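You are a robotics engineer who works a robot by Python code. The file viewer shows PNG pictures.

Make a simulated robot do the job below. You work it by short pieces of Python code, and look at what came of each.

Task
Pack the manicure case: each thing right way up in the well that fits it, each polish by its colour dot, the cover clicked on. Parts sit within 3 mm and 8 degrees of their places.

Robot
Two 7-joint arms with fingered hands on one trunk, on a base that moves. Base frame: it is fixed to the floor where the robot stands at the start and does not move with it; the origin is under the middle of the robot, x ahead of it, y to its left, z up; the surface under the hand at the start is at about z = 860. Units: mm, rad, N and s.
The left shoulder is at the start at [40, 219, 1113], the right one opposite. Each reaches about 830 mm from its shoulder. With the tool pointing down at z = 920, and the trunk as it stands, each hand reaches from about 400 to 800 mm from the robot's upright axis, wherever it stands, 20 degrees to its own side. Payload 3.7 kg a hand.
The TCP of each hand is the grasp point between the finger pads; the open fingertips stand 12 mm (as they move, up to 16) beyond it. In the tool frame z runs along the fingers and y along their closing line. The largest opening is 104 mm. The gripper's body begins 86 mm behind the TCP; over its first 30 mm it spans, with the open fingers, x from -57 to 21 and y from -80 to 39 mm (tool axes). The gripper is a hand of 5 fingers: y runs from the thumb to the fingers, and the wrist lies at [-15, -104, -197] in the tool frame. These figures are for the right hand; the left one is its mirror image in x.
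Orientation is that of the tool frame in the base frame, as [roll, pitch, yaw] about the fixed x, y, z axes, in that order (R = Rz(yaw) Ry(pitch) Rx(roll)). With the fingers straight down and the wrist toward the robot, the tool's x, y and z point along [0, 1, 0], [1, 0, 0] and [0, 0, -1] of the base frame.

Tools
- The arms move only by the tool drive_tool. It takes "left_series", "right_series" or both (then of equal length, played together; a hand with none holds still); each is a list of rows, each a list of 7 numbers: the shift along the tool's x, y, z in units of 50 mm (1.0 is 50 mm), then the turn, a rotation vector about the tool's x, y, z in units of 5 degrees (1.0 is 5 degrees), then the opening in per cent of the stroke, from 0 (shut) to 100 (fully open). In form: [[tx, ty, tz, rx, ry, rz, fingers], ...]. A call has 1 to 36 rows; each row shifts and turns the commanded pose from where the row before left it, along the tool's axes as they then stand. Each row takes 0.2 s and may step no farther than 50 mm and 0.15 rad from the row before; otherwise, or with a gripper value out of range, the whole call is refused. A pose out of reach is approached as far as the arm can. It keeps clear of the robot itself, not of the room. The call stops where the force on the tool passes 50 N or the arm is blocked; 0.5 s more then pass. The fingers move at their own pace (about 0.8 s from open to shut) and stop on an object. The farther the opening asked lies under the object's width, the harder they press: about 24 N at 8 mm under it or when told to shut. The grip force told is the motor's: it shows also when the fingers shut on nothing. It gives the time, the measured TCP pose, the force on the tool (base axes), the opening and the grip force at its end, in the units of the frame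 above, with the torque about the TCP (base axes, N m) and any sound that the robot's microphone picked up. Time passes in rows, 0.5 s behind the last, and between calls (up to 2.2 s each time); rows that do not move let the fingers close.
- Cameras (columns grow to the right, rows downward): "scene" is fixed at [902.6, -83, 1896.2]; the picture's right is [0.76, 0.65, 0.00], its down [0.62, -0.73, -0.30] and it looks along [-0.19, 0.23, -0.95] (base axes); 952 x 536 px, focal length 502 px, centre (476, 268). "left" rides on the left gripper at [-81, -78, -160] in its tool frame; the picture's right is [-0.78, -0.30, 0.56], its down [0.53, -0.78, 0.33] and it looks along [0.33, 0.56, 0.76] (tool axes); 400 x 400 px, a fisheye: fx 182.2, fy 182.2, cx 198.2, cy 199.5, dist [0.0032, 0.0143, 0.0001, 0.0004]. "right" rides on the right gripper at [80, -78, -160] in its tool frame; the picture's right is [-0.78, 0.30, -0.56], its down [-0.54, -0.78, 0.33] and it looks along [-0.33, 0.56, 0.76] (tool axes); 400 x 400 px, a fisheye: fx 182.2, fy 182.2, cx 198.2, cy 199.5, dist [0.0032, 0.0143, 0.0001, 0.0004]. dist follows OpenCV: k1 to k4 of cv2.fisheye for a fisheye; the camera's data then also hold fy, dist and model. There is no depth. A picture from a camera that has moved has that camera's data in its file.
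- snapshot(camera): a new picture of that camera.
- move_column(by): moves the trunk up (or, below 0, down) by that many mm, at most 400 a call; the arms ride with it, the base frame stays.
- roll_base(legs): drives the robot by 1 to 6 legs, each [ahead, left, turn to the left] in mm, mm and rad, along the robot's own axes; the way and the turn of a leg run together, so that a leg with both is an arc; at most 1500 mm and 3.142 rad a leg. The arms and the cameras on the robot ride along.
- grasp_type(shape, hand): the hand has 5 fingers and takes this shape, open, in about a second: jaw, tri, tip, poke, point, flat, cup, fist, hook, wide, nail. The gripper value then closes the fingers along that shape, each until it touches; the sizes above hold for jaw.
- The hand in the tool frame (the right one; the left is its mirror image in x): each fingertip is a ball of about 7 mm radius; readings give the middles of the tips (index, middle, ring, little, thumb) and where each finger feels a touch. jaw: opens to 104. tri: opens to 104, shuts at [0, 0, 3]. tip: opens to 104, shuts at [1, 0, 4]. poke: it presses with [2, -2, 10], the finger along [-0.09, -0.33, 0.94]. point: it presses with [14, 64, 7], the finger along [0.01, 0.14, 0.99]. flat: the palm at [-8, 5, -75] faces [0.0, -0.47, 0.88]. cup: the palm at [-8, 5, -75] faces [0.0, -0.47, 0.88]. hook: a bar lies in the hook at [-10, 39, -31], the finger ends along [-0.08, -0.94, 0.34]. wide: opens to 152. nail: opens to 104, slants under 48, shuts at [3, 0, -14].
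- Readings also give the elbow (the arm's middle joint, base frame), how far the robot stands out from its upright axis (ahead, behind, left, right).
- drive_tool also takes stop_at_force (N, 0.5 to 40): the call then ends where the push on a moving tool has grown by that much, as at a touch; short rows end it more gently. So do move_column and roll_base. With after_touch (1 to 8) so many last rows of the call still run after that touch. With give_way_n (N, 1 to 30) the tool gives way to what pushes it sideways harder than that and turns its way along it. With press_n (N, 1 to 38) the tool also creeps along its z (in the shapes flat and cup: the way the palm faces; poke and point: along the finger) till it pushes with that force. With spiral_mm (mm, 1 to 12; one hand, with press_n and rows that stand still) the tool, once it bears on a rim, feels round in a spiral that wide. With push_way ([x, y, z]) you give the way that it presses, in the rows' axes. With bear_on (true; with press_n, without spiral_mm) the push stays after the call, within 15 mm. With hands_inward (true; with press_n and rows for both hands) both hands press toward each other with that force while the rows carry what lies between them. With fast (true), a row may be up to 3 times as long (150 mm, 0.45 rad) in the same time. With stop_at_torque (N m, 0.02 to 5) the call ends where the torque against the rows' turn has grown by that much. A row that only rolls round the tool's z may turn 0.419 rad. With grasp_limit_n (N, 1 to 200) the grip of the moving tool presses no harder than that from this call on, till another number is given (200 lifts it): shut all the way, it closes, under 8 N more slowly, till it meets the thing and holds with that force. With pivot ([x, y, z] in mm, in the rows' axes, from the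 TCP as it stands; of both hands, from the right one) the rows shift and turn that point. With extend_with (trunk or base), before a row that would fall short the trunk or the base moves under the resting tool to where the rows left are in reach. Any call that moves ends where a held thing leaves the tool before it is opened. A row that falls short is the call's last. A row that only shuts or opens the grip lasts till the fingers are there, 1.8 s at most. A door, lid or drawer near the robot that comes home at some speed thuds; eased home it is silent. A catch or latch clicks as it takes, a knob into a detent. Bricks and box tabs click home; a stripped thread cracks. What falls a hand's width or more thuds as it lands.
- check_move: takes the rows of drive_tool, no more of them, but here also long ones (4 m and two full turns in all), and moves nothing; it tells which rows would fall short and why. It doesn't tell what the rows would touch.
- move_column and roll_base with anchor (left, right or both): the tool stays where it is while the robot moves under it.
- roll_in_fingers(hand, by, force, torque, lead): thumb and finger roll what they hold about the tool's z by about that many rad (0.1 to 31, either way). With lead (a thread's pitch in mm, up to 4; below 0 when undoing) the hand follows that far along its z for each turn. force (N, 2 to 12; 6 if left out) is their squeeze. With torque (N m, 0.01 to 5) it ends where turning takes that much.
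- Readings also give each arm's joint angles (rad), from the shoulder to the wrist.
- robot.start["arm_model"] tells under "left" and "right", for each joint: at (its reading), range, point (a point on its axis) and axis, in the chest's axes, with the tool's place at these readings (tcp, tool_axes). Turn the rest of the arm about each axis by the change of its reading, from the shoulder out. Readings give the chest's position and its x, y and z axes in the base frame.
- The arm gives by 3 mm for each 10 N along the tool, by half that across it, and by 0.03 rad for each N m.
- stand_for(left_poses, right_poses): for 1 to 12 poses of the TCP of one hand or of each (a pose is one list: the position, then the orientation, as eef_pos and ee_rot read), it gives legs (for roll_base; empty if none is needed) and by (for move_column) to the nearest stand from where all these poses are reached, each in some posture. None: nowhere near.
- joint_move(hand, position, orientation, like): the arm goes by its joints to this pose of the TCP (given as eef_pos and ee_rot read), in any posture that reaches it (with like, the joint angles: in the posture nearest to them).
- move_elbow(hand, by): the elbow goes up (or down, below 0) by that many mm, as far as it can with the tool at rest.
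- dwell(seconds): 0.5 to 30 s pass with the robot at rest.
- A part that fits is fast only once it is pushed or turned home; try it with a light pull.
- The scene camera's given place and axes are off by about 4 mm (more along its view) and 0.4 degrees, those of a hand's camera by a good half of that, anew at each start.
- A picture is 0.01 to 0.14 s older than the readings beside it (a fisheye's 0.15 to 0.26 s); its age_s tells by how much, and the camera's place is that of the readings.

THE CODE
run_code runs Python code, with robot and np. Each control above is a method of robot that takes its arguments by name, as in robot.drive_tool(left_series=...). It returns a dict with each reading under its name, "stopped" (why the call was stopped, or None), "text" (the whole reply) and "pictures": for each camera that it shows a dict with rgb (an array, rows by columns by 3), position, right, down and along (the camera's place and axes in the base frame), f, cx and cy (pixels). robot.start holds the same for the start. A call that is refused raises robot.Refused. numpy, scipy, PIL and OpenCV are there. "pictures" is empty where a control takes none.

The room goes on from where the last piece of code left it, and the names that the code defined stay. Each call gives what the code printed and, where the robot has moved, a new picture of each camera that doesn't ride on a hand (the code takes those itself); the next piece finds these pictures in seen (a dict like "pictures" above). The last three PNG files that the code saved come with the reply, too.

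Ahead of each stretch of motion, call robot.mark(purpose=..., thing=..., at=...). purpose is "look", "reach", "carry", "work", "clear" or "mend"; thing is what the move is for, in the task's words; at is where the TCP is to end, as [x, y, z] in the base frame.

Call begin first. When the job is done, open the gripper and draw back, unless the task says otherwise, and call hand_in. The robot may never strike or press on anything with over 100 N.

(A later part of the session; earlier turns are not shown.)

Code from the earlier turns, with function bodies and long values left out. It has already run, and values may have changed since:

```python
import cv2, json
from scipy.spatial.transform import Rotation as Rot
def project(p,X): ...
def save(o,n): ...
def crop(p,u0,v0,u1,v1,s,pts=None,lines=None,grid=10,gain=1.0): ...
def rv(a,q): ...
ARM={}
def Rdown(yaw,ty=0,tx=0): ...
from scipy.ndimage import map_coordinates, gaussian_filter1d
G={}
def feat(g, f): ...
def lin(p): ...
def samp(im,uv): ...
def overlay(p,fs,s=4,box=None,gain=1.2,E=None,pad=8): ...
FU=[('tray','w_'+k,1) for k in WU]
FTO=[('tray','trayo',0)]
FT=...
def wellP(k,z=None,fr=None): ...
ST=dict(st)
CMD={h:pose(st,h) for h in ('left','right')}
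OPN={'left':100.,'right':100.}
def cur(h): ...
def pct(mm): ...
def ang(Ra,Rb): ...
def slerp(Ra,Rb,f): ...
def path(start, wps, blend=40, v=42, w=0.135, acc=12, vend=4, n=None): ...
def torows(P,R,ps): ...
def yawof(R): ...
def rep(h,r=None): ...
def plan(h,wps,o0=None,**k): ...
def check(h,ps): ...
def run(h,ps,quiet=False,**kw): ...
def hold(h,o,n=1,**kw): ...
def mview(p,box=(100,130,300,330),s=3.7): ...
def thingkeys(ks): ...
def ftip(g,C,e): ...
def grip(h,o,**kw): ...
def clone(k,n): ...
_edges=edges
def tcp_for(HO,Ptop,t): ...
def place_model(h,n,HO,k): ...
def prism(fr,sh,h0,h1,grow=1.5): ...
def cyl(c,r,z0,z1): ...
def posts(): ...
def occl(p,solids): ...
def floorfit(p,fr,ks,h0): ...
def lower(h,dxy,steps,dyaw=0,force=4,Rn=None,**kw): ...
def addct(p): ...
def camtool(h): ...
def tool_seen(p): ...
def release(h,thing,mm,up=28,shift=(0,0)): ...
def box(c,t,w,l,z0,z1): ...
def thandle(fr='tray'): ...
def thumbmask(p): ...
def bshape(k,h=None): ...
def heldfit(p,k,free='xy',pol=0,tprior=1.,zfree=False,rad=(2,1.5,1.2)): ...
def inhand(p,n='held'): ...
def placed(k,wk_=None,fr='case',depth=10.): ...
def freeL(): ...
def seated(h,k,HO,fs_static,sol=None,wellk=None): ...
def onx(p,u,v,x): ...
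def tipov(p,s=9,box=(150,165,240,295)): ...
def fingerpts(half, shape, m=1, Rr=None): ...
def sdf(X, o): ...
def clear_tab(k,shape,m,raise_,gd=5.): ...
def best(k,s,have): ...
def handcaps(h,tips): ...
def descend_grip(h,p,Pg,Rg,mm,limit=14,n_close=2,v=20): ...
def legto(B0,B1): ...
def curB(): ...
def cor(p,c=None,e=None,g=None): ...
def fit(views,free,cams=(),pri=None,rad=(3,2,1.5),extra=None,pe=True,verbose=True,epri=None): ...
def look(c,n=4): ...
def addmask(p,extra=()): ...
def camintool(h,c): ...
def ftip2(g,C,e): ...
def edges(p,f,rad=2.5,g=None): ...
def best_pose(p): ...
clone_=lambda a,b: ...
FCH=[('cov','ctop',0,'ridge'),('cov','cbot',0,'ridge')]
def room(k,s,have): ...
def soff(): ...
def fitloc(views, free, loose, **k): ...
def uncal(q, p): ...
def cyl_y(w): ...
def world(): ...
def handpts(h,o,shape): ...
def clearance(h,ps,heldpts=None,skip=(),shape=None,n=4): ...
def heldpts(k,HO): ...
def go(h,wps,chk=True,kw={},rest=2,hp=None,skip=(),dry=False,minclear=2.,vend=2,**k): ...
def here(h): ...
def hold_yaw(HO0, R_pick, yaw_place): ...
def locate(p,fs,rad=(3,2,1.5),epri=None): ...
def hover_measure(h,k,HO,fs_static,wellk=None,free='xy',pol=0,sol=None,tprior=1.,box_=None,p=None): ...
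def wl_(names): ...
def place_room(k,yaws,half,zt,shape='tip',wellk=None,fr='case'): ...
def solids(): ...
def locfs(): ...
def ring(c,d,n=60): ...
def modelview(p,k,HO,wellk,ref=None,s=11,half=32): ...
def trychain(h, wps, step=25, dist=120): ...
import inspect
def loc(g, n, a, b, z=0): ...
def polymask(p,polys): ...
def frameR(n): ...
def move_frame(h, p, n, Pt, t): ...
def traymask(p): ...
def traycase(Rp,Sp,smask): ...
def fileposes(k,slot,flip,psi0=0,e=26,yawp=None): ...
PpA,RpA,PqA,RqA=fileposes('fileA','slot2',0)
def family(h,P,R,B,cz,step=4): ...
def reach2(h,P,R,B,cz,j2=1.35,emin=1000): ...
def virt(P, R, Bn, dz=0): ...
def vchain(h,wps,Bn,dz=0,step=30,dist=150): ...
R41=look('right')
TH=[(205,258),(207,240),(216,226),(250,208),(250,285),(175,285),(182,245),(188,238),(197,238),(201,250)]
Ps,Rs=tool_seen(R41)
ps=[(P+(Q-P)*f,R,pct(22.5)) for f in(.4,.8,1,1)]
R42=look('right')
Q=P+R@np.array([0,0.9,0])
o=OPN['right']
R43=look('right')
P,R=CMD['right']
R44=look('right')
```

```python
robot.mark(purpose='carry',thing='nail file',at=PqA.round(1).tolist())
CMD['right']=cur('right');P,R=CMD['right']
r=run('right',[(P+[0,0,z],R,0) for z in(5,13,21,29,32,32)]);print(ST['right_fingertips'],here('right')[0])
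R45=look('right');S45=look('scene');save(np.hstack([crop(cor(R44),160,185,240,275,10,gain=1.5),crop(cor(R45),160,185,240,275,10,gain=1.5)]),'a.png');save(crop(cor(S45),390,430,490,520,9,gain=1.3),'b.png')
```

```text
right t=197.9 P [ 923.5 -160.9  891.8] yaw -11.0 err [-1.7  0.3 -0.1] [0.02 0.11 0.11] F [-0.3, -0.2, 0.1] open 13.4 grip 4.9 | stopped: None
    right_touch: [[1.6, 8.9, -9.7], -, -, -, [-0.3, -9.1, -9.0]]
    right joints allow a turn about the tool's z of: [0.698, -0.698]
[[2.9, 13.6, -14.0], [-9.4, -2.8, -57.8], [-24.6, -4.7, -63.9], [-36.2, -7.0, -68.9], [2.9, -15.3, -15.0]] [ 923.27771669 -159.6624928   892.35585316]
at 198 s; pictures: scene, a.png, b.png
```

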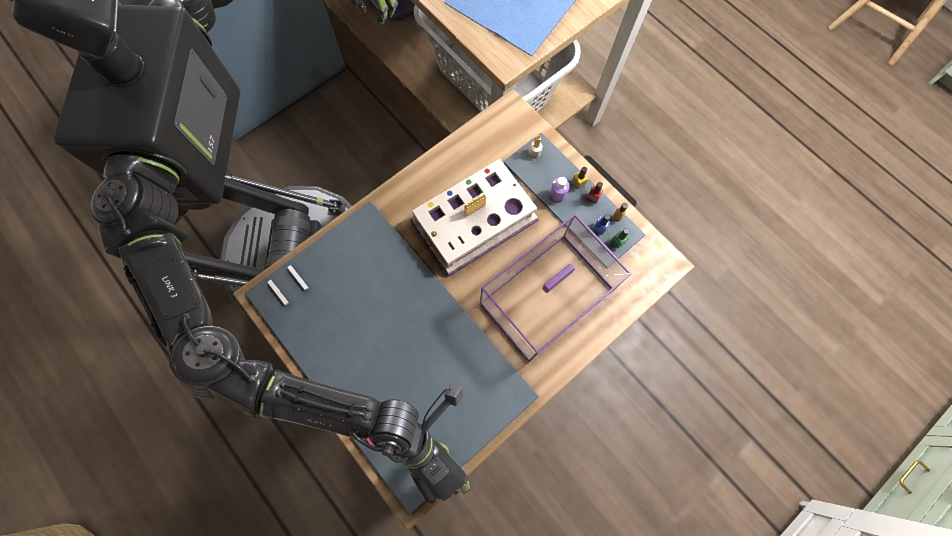

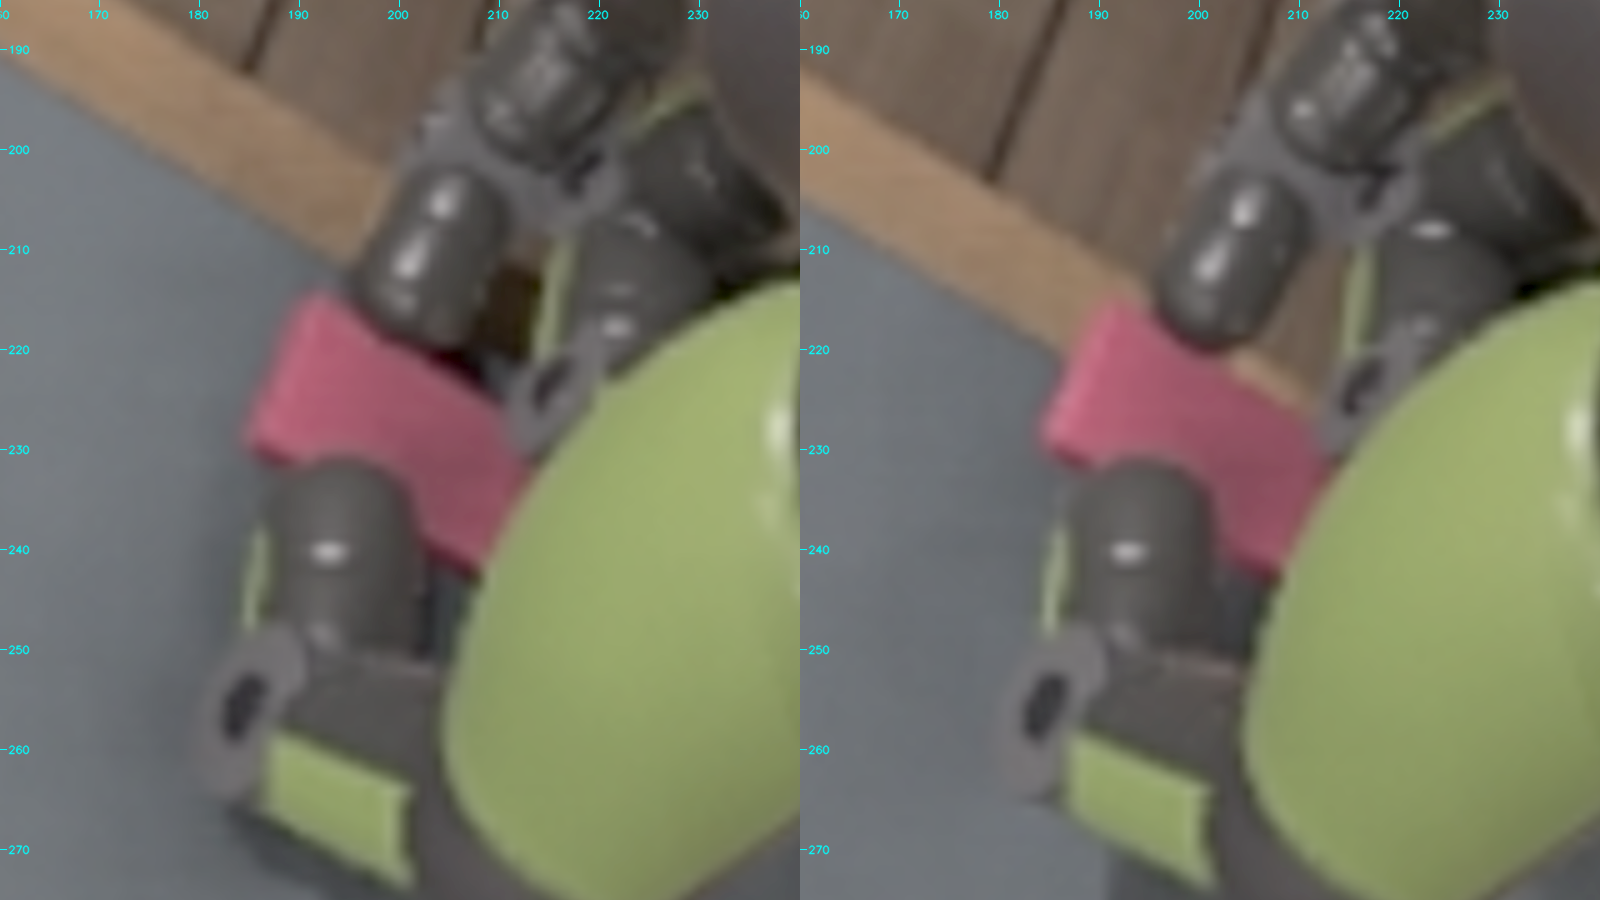

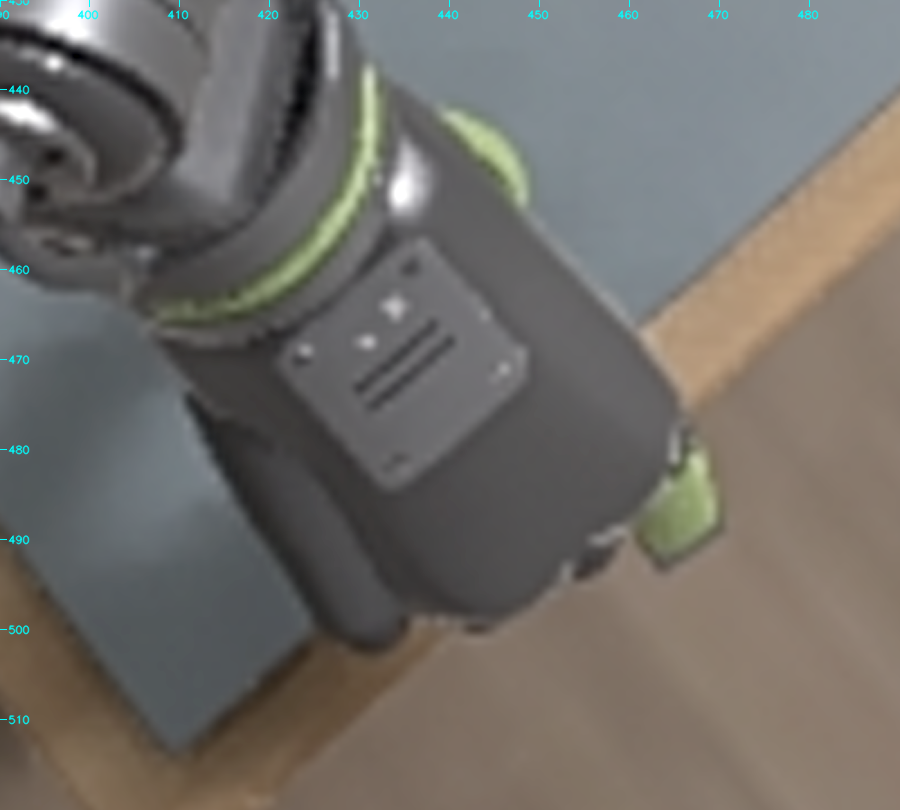

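```python
TH2=[(205,260),(208,240),(216,228),(210,228),(212,218),(206,222),(200,222),(194,216),(194,205),(250,190),(250,285),(175,285),(186,236),(191,229),(199,229),(203,236),(204,250)]
R44['mask']=polymask(R44,[TH2])
R44['e']=locate(R44,[FT['fileA']])['e'];hf=inhand(R44,'fileA');print(R44['e'].round(1),tool_seen(R44)[0],hf[0].round(2),Rot.from_matrix(hf[1]).as_euler('xyz',degrees=True))
FL_,FW,FTH=73.5,17.3,4.0
def filepts(c,Rf=np.eye(3)): return np.array(c)+np.array([[x*FL_/2,y*FW/2,z*FTH/2] for x in(-1,-.5,0,.5,1) for y in(-1,1) for z in(-1,1)])@Rf.T
cf=hf[0]+[0,0,FTH/2];print(cf)
def file_tcp(slot,cf,Rf,h):
    # tool pose with the file upright over the slot, its lower end h above the rim
    R=Rdown(G['tray.t']-180,90)@Rf.T;return wellP(slot)+[0,0,h+FL_/2]-R@cf,R
Ph,Rh=file_tcp('slot2',cf,np.eye(3),9);print(Ph)
P0,R0=here('right')
wF=[(P0+[-8,4,45],R0),([800,-50,1005],Rdown(-13,42)),(Ph+[0,0,18]-Rh[:,2]*55,Rh),(Ph+[0,0,14],Rh),(Ph,Rh)]
ps=go('right',wF,hp=filepts(cf),dry=True,blend=[30,70,35,10],v=36,w=.12)
```

```text
[-0.8 -0.4  0.1 -0.6  1.4  0.1] [ 923.05732739 -160.82028782  860.45537019] [-24.22  -0.2  -11.5 ] [ 1.79669673e+02 -1.08946319e-01  9.00771530e+01]
[-24.22345866  -0.19684153  -9.50198675]
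[657.54909937 195.19761182 994.23094063]
rows 21 clearance [('held-tray', (9.0, 18)), ('table', (16.6, 0)), ('tray', (18.6, 20)), ('held-bristles', (32.7, 20)), ('post7', (37.4, 20)), ('post1', (37.8, 20))]
at 198 s; pictures: scene
```

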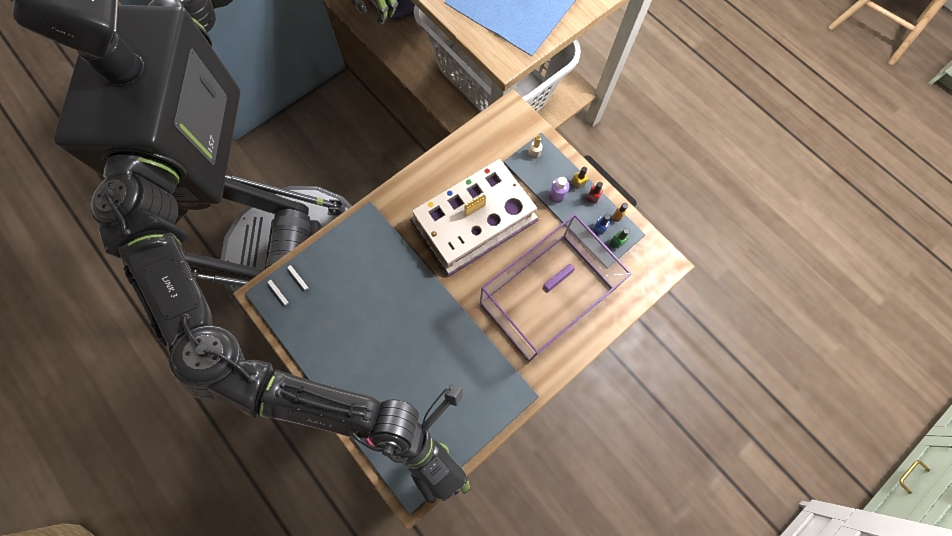

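```python
r=go('right',wF,hp=filepts(cf),blend=[30,70,35,10],v=36,w=.12);print(ST['right_fingertips'],ST['right_joint angles'],ST['right_elbow'])
R46=look('right');S46=look('scene',6)
def boxlines(c,Rf,P,R,dims=None):
    d=np.array(dims if dims is not None else (FL_,FW,FTH))/2;Ls=[]
    for ax in range(3):
        o=[i for i in range(3) if i!=ax]
        for s1 in(-1,1):
            for s2 in(-1,1):
                X=np.zeros((9,3));X[:,ax]=np.linspace(-1,1,9);X[:,o[0]]=s1;X[:,o[1]]=s2;Ls.append(P+(np.array(c)+(X*d)@Rf.T)@R.T)
    return Ls
P,R=tool_seen(R46)
save(overlay(R46,FU+FTO+FCH,4,box=(100,80,400,380),gain=1.3),'a.png')
save(np.hstack([crop(cor(S46),435,205,485,260,15,gain=1.2),crop(cor(S46),435,205,485,260,15,lines=boxlines(cf,np.eye(3),P,R),gain=1.2)]),'b.png')
```

```text
rows 21 clearance [('held-tray', (9.0, 18)), ('table', (16.6, 0)), ('tray', (18.6, 20)), ('held-bristles', (32.7, 20)), ('post7', (37.4, 20)), ('post1', (37.8, 20))]
right t=203.5 P [660.3 191.5 994.3] yaw -16.2 err [ 2.5 -2.5  0.6] [ 0.21 -0.04  0.15] F [0.8, -0.8, -0.8] open 13.2 grip 4.6 | stopped: None
    left_mean force: [-0.07, 0.13, -0.03]
    right_mean force: [0.08, 0.1, 0.08]
    right_touch: [[-1.3, 10.1, -7.7], -, -, -, [-1.0, -9.2, -8.4]]
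    right joints allow a turn about the tool's z of: [2.269, -0.873]
[[2.9, 13.6, -14.0], [-9.4, -2.8, -57.8], [-24.6, -4.7, -63.9], [-36.2, -7.0, -68.9], [2.9, -15.3, -15.0]] [0.574, 0.787, -0.763, 2.021, -0.415, -0.948, 2.845] [487.3, -258.1, 920.4]
at 204 s; pictures: scene, a.png, b.png
```

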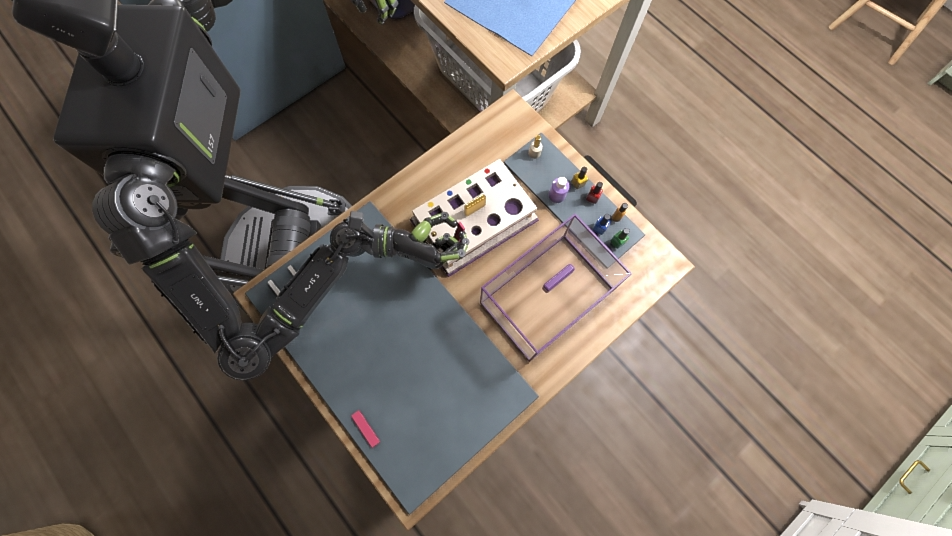

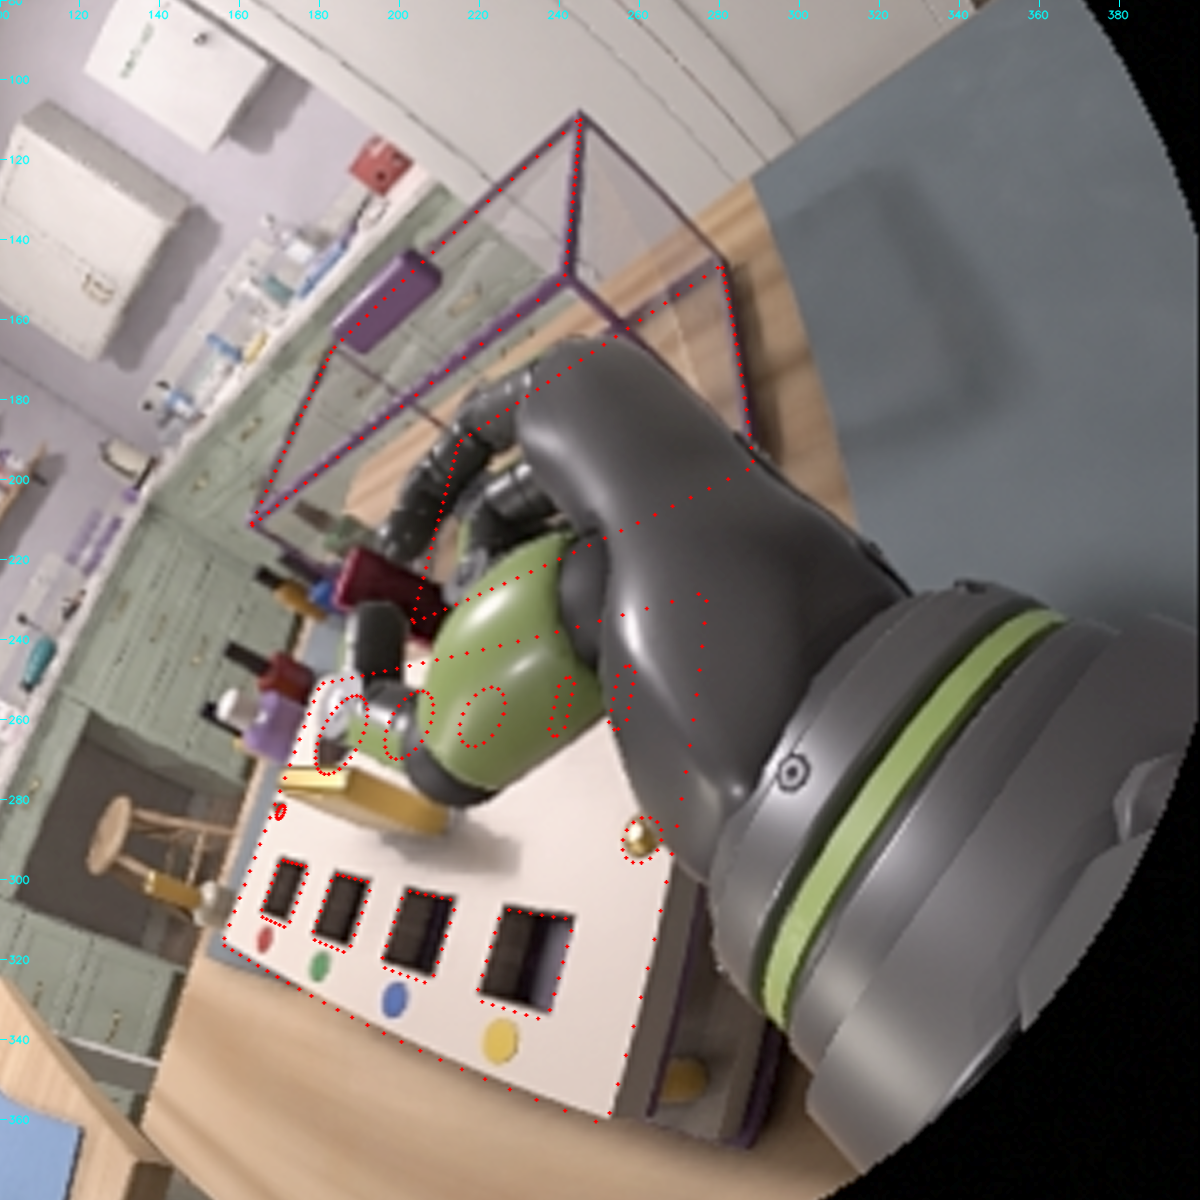

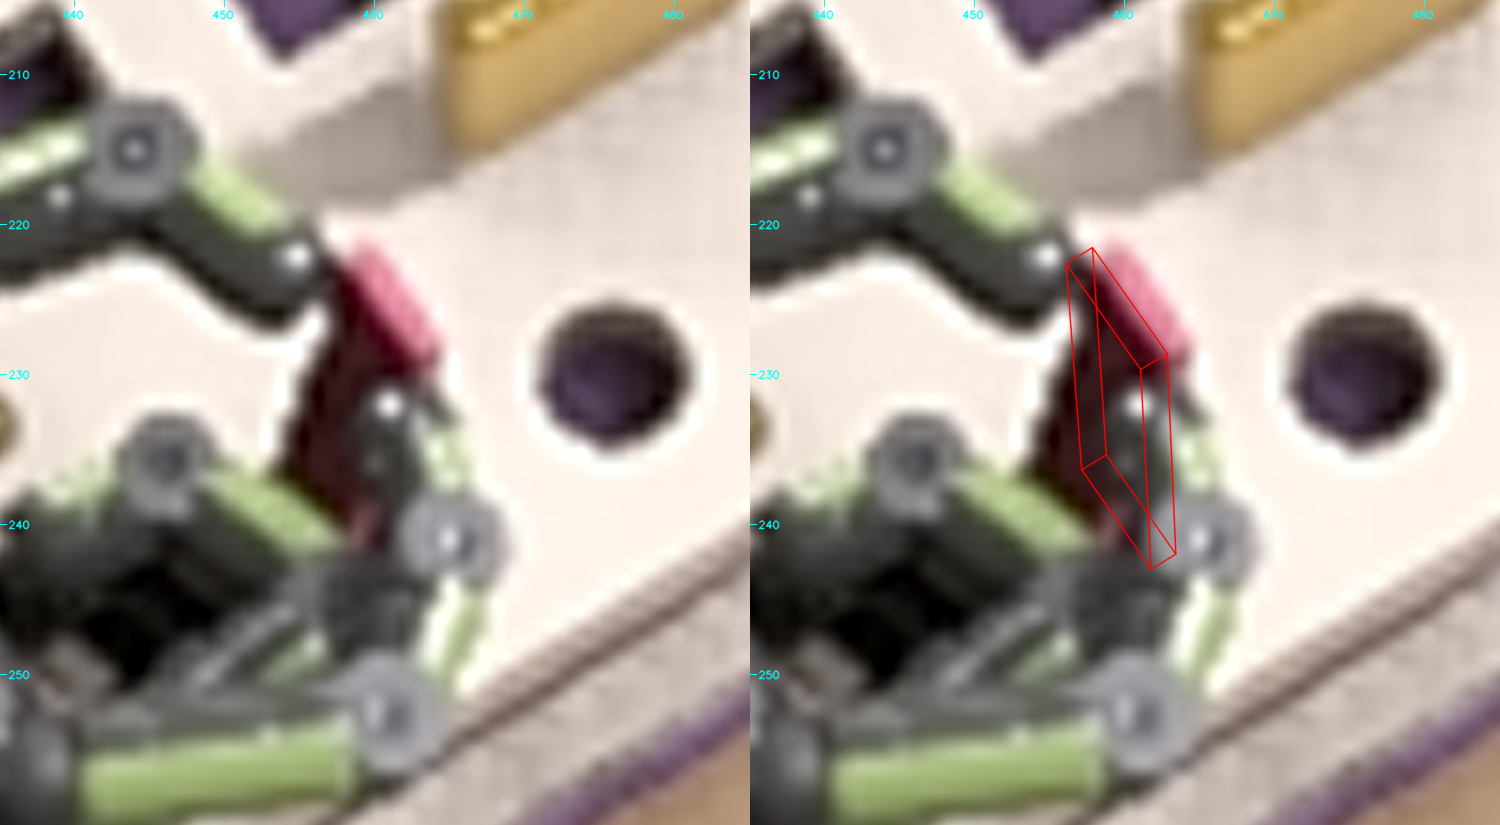

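```python
HM=[(178,262),(184,232),(184,214),(196,208),(204,190),(216,176),(236,162),(256,164),(292,190),(330,224),(400,224),(400,400),(290,400),(276,300),(262,288),(252,264),(222,283),(204,280),(190,274),(178,274)]
R46['mask']=polymask(R46,[HM,[(168,268),(215,268),(215,292),(168,284)]])
R46['e']=locate(R46,FU+FTO+FCH)['e'];print(R46['e'].round(1),tool_seen(R46)[0],here('right')[0]);P,R=tool_seen(R46)
print(np.degrees(Rot.from_matrix(R@Rh.T).as_rotvec()))
q=cor(R46)
a=crop(q,175,205,225,255,15,gain=2.2);b=crop(q,175,205,225,255,15,gain=2.2,lines=boxlines(cf,np.eye(3),P,R))
P5,R5=tool_seen(R45);q5=cor(R45);c=crop(q5,175,205,225,255,15,gain=1.4);d=crop(q5,175,205,225,255,15,gain=1.4,lines=boxlines(cf,np.eye(3),P5,R5))
save(np.vstack([np.hstack([a,b]),np.hstack([c,d])]),'a.png')
save(crop(cor(S46),445,215,475,250,30,gain=2.0,lines=boxlines(cf,np.eye(3),P,R)+[feat(G,('tray','w_slot2',1))[0]]),'b.png')
save(crop(cor(S46),200,200,400,400,6,gain=1.4,grid=20),'c.png')
```

```text
[-2.   2.  -0.5 -0.9  1.1 -0.4] [657.83421685 193.08882715 995.1646021 ] [660.07771669 192.7375072  994.85585316]
[0.03707664 0.0806061  0.09144459]
at 204 s; pictures: a.png, b.png, c.png
```

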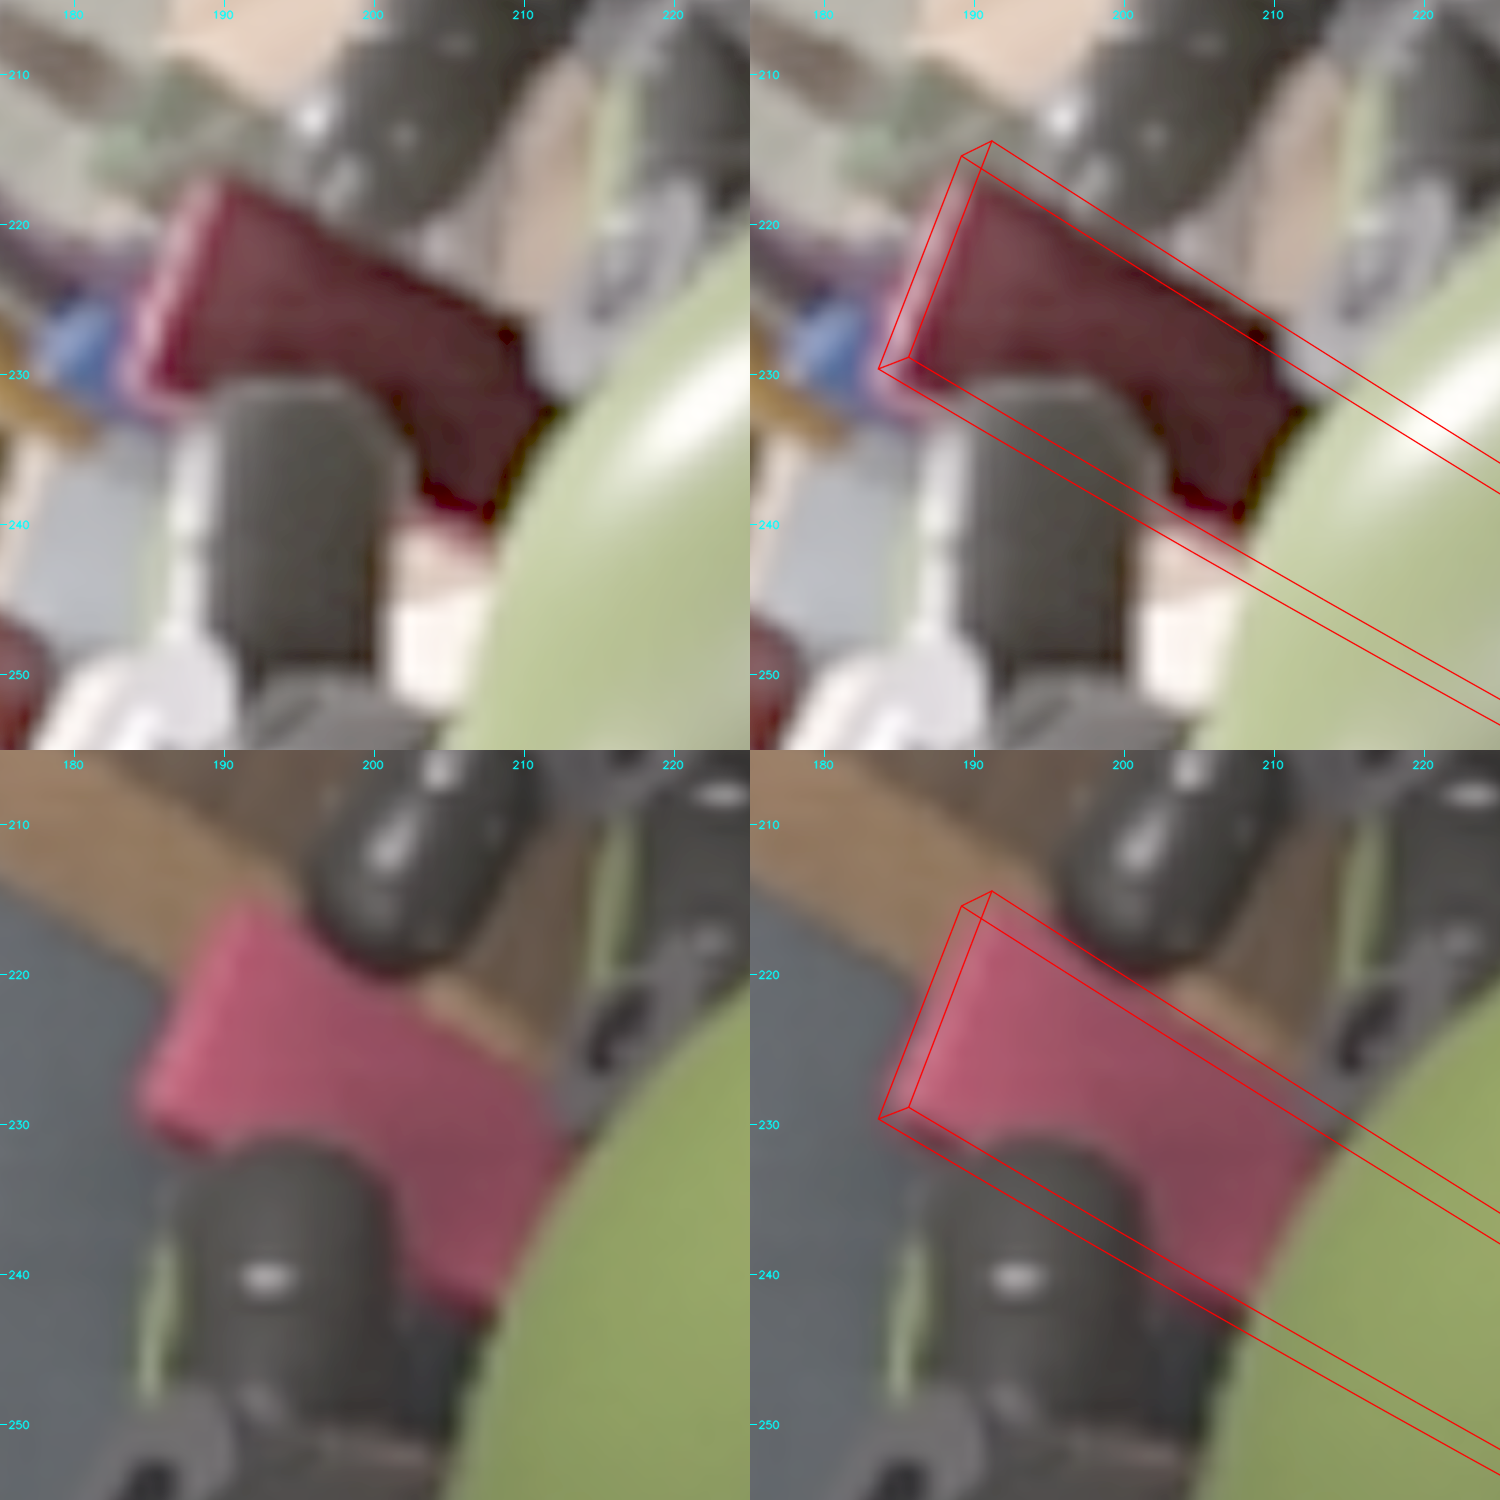

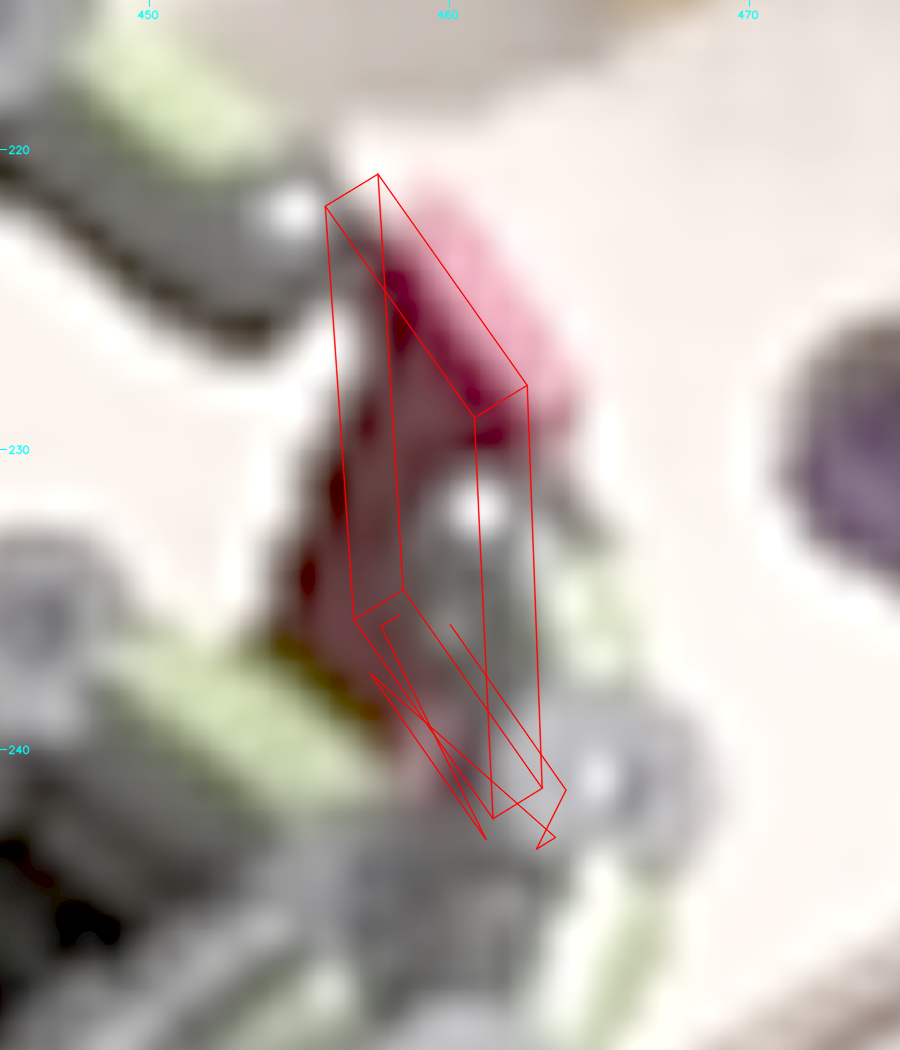

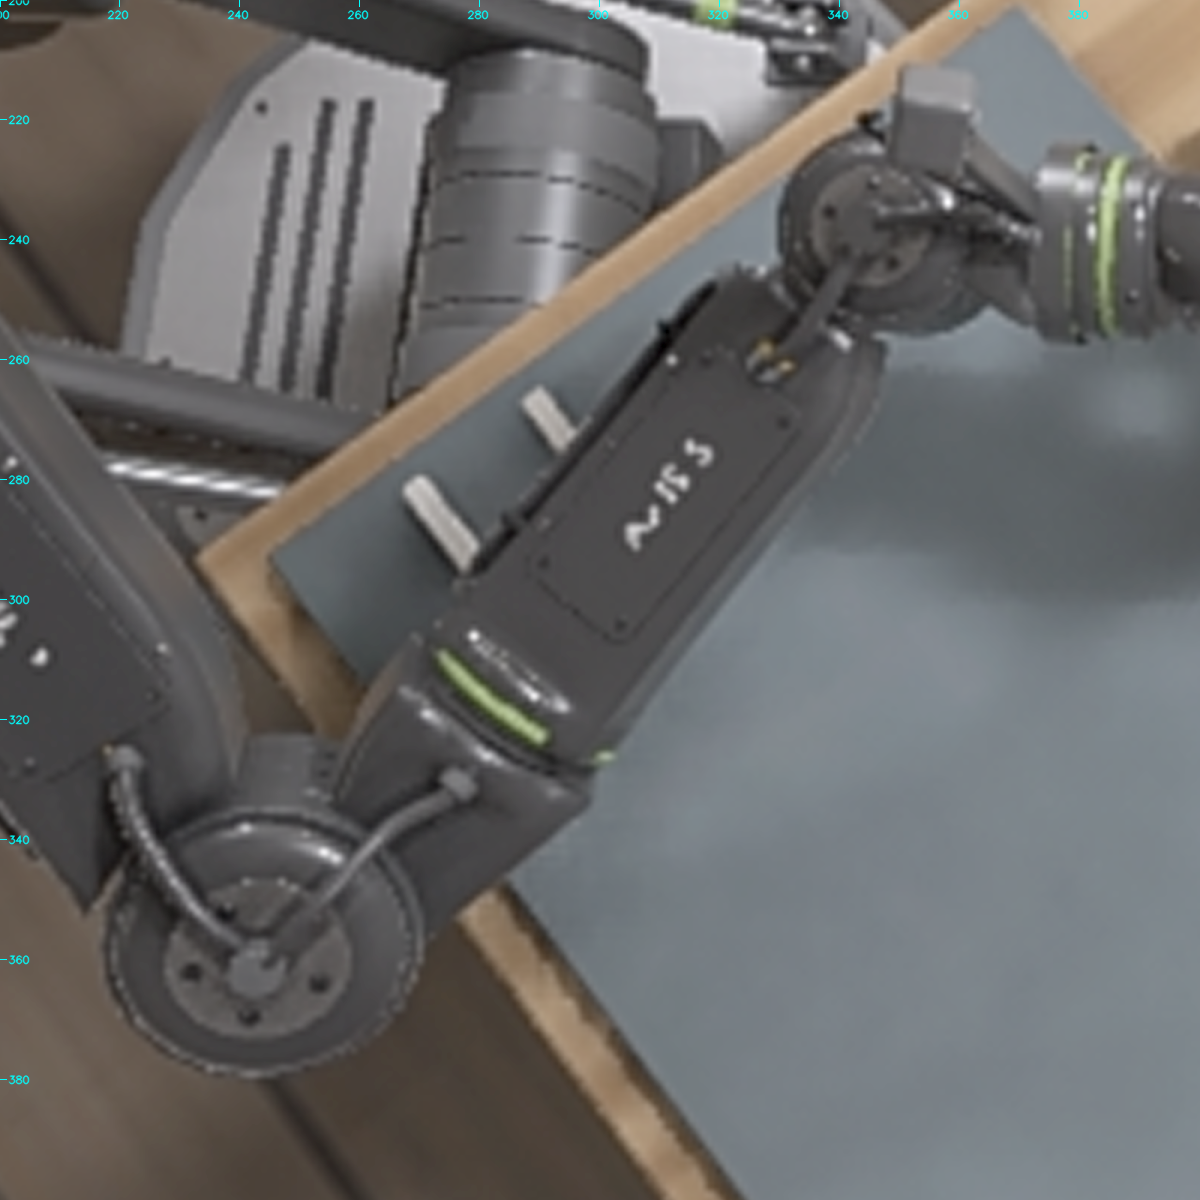

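```python
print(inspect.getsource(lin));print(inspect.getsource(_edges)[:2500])
def fk(h,q=None):
    A=ARM[h];q=np.array(ST[h+'_joint angles'] if q is None else q);R=np.eye(3);t=np.zeros(3);pts=[];axs=[]
    for i in range(7):
        p=R@A['pt'][i]+t;a=R@A['ax'][i];pts.append(p);axs.append(a);D=rv(a,q[i]-A['q0'][i]);R=D@R;t=D@(t-p)+p
    C=np.array(ST['chest axes']);c=np.array(ST['chest position']);W=R@A['W']+t
    return np.array([c+C.T@p for p in pts]),np.array([C.T@a for a in axs]),c+C.T@W
pts,axs,W=fk('right');print(pts.round(0),axs.round(2),W.round(),ST['right_elbow'])
family('right',*here('right'),curB(),ST['chest position'][2],step=1)
save(crop(cor(S46),200,200,400,400,6,gain=1.4,grid=20,pts=list(pts)+[W]),'c.png')
```

```text
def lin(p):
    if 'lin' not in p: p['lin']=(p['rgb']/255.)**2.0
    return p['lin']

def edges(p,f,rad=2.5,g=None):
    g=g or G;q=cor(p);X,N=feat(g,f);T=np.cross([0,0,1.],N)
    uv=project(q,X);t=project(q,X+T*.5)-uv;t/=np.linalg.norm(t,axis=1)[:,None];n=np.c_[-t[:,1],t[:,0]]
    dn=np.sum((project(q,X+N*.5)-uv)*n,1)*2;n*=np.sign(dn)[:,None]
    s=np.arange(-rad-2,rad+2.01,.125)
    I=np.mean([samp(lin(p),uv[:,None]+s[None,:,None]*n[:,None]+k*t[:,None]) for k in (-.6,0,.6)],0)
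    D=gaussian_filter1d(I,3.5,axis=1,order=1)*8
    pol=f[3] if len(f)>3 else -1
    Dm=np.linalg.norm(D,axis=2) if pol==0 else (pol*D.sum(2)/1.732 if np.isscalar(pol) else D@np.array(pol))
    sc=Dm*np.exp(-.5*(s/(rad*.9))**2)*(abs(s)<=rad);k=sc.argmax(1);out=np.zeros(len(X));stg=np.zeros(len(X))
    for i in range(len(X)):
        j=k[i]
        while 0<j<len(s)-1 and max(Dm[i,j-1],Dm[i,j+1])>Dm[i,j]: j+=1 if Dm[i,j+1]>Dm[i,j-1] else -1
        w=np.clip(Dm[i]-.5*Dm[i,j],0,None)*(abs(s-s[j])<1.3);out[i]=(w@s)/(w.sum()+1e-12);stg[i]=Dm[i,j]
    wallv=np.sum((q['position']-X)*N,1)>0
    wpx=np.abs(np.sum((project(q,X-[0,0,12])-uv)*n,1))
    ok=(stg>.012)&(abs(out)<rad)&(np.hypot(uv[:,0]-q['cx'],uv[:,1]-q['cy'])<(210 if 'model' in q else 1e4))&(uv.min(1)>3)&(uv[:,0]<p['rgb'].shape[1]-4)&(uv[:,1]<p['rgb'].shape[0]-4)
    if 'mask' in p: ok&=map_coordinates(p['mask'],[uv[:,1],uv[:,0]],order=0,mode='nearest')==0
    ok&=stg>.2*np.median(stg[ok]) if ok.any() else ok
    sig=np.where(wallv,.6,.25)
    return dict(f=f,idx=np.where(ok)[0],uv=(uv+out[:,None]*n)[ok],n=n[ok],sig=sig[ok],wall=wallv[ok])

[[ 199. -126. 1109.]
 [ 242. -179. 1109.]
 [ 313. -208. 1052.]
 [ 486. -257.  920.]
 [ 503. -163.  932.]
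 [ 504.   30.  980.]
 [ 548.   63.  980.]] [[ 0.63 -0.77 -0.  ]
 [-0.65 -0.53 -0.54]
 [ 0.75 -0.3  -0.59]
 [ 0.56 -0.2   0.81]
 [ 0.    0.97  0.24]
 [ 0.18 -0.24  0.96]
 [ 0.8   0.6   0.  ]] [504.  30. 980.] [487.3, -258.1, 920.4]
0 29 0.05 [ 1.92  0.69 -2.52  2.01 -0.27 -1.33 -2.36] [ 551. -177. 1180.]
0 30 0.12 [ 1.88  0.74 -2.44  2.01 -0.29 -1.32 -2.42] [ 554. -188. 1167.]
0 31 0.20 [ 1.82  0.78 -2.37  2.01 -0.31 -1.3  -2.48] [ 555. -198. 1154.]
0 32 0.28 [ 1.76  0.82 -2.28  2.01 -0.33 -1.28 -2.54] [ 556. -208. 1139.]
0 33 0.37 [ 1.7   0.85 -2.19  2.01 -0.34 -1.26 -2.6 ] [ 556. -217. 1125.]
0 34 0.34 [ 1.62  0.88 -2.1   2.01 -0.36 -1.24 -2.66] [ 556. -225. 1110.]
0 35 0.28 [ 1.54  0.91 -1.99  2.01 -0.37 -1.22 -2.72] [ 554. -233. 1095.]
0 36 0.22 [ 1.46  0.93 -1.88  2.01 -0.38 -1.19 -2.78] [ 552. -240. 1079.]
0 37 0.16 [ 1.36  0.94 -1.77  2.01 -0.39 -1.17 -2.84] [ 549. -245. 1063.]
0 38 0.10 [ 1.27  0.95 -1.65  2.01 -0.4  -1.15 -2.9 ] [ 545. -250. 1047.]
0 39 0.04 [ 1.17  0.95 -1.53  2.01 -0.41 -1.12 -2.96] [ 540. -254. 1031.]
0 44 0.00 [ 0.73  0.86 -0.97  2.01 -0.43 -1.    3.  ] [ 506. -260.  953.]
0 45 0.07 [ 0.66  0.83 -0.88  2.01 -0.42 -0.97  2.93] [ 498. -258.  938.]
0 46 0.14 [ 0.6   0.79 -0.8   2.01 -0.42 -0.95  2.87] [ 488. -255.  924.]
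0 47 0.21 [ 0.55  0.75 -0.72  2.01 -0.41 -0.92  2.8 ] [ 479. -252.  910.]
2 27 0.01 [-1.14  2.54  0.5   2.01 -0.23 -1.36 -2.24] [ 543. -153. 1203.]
at 204 s; pictures: c.png
```

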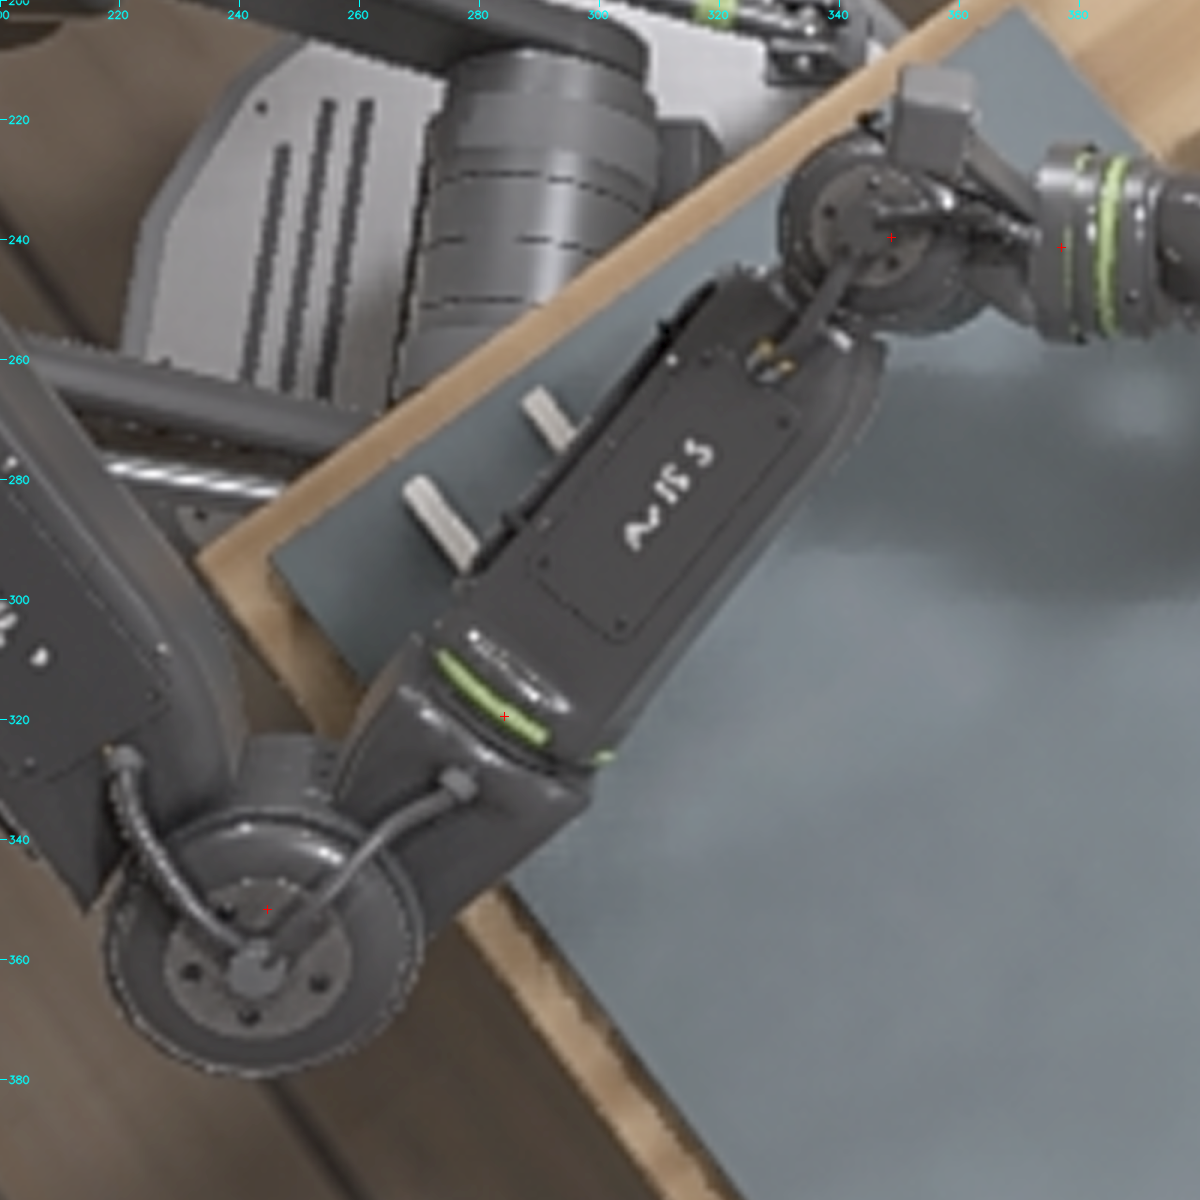

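```python
from scipy.optimize import least_squares
def fpose(x):
    # x: pinch point on the file's mid-plane (y,z in the tool frame), top end x, turns about x,y,z (deg), thickness
    Rf=Rot.from_rotvec(np.radians(x[3:6])).as_matrix();c=np.array([0,x[0],x[1]])+Rf@[x[2]-FL_/2,0,0];return c,Rf
def fedge(x,P,R,e,s):
    c,Rf=fpose(x);d=np.array([FL_,FW,x[6]])/2;A=np.array(e[0],float)*d;B_=np.array(e[1],float)*d
    return P+(c+(A+(B_-A)*np.array(s)[:,None])@Rf.T)@R.T
def findedge(p,uv,n,pol,rad,w=(.3,.5,.2),gam=2.0):
    t=np.c_[n[:,1],-n[:,0]];s=np.arange(-rad-2,rad+2.01,.125);im=(p['rgb']/255.)**gam
    I=np.mean([samp(im,uv[:,None]+s[None,:,None]*n[:,None]+k*t[:,None]) for k in(-.5,0,.5)],0)@np.array(w)
    D=pol*gaussian_filter1d(I,3,axis=1,order=1)*8;k=(D*np.exp(-.5*(s/rad)**2)*(abs(s)<=rad)).argmax(1);out=[]
    for i,j in enumerate(k):
        ww=np.clip(D[i]-.5*D[i,j],0,None)*(abs(s-s[j])<1.4);out.append((ww@s)/(ww.sum()+1e-12))
    return uv+np.array(out)[:,None]*n,D[np.arange(len(k)),k]
def filefit(views,x0,sd,P,R,rads=(2,1.5,1.2),extra=None):
    # views: (picture, [(edge, params along it, way out (file frame), polarity, colour weights, sigma)])
    x=np.array(x0,float)
    for rad in rads:
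        M=[]
        for p,es in views:
            q=cor(p)
            for e,s,out,pol,w,sig in es:
                X=fedge(x,P,R,e,s);uv=project(q,X);t=project(q,fedge(x,P,R,e,np.array(s)+.01))-uv;t/=np.linalg.norm(t,axis=1)[:,None];n=np.c_[-t[:,1],t[:,0]]
                n*=np.sign(np.sum((project(q,X+R@fpose(x)[1]@np.array(out,float))-uv)*n,1))[:,None]
                m,st=findedge(p,uv,n,pol,rad,w,gam=1.6);ok=st>.01;M.append((q,e,np.array(s)[ok],m[ok],n[ok],sig))
        def rs(y): return np.concatenate([np.sum((project(q,fedge(y,P,R,e,s))-m)*n,1)/sig for q,e,s,m,n,sig in M if len(s)]+[(y-x0)/sd]+([extra(y)] if extra else []))
        o=least_squares(rs,x,loss='soft_l1');x=o.x
    C=np.linalg.inv(o.jac.T@o.jac);low=lambda y:P+R@(fpose(y)[0]+fpose(y)[1]@[-FL_/2,0,0]);J=np.stack([(low(x+np.eye(7)[i]*1e-3)-low(x))/1e-3 for i in range(7)],1)
    print('x',x.round(2),'sd',np.sqrt(np.diag(C)).round(2),'lower end',low(x).round(2),'sd (tool)',np.sqrt(np.diag(R.T@J@C@J.T@R)).round(2))
    for q,e,s,m,n,sig in M:
        if len(s): print('  ',q['cam'],e,np.sum((project(q,fedge(x,P,R,e,s))-m)*n,1).round(2))
    return x,low(x),M
LUM=(.3,.5,.2);GRN=(0,1,0);ls=np.linspace
def handedges(): return [(((1,1,-1),(-1,1,-1)),np.r_[ls(.03,.08,2),ls(.26,.36,4)],(0,1,0),1,GRN,.35),(((1,-1,1),(-1,-1,1)),ls(.34,.41,3),(0,-1,0),1,GRN,.4),(((1,-1,-1),(1,1,-1)),ls(.15,.85,5),(1,0,0),1,LUM,.5)]
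def sceneedges(): return [(((1,-1,-1),(-1,-1,-1)),ls(.35,.88,8),(0,0,-1),1,GRN,.3),(((1,-1,1),(1,1,1)),ls(.15,.85,5),(0,0,1),1,GRN,.35),(((1,-1,-1),(1,1,-1)),ls(.25,.85,4),(0,0,1),1,(1,0,0),.35)]
P,R=tool_seen(R46);x0=np.array([-0.4,-8,12.5,0,-9,0,4.0]);sd=np.array([.6,1.5,1,3,6,2.5,.4])
xf,low,M=filefit([(R46,handedges()),(S46,sceneedges())],x0,sd,P,R)
def fileshow(Rp,Sp,xf,M,P,R,slot,sbox=(445,215,475,250)):
    c,Rf=fpose(xf);L=boxlines(c,Rf,P,R,(FL_,FW,xf[6]));w=G['w_'+slot+'.w']/2;l=G['w_'+slot+'.l']/2;SL=[loc(G,'tray',G['w_'+slot+'.a']+np.array([1,1,-1,-1,1])*w,G['w_'+slot+'.b']+np.array([1,-1,-1,1,1])*l)]
    a=crop(cor(Rp),178,208,218,248,22.5,gain=2.0,lines=L);b=crop(cor(Sp),*sbox,900/(sbox[3]-sbox[1]),gain=1.6,lines=L+SL)
    for q,e,s,m,n,sig in M:
        im,o,sc=(a,(178,208),22.5) if q['cam']!='scene' else (b,sbox[:2],900/(sbox[3]-sbox[1]))
        for u in m: cv2.circle(im,tuple(((u-o)*sc-.5).round().astype(int)),3,(0,255,255),-1)
    save(np.hstack([a,b[:900]]),'a.png')
fileshow(R46,S46,xf,M,P,R,'slot2');print('slot',wellP('slot2'),'to go (tool)',R.T@(wellP('slot2')-low))
```

```text
x [ -0.18  -7.92  11.24  -0.39 -10.16   0.73   4.14] sd [0.25 0.25 0.3  2.16 0.79 0.87 0.31] lower end [651.5  175.27 933.89] sd (tool) [0.28 0.75 0.88]
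   right ((1, 1, -1), (-1, 1, -1)) [ 0.13  0.13 -0.16 -0.13 -0.46  0.75]
   right ((1, -1, 1), (-1, -1, 1)) [ 0.2   0.1  -0.99]
   right ((1, -1, -1), (1, 1, -1)) [ 0.11  0.06  0.   -0.14  0.04]
   scene ((1, -1, -1), (-1, -1, -1)) [ 0.76  0.31  0.1  -0.04  0.11 -0.21 -0.07 -0.15]
   scene ((1, -1, 1), (1, 1, 1)) [ 0.13 -0.1  -0.07 -0.08 -0.05]
   scene ((1, -1, -1), (1, 1, -1)) [0.19 0.14 0.14 0.04]
slot [654.68999301 186.13383724 924.25748196] to go (tool) [-9.63299451  0.04038506 11.32117152]
at 204 s; pictures: a.png
```

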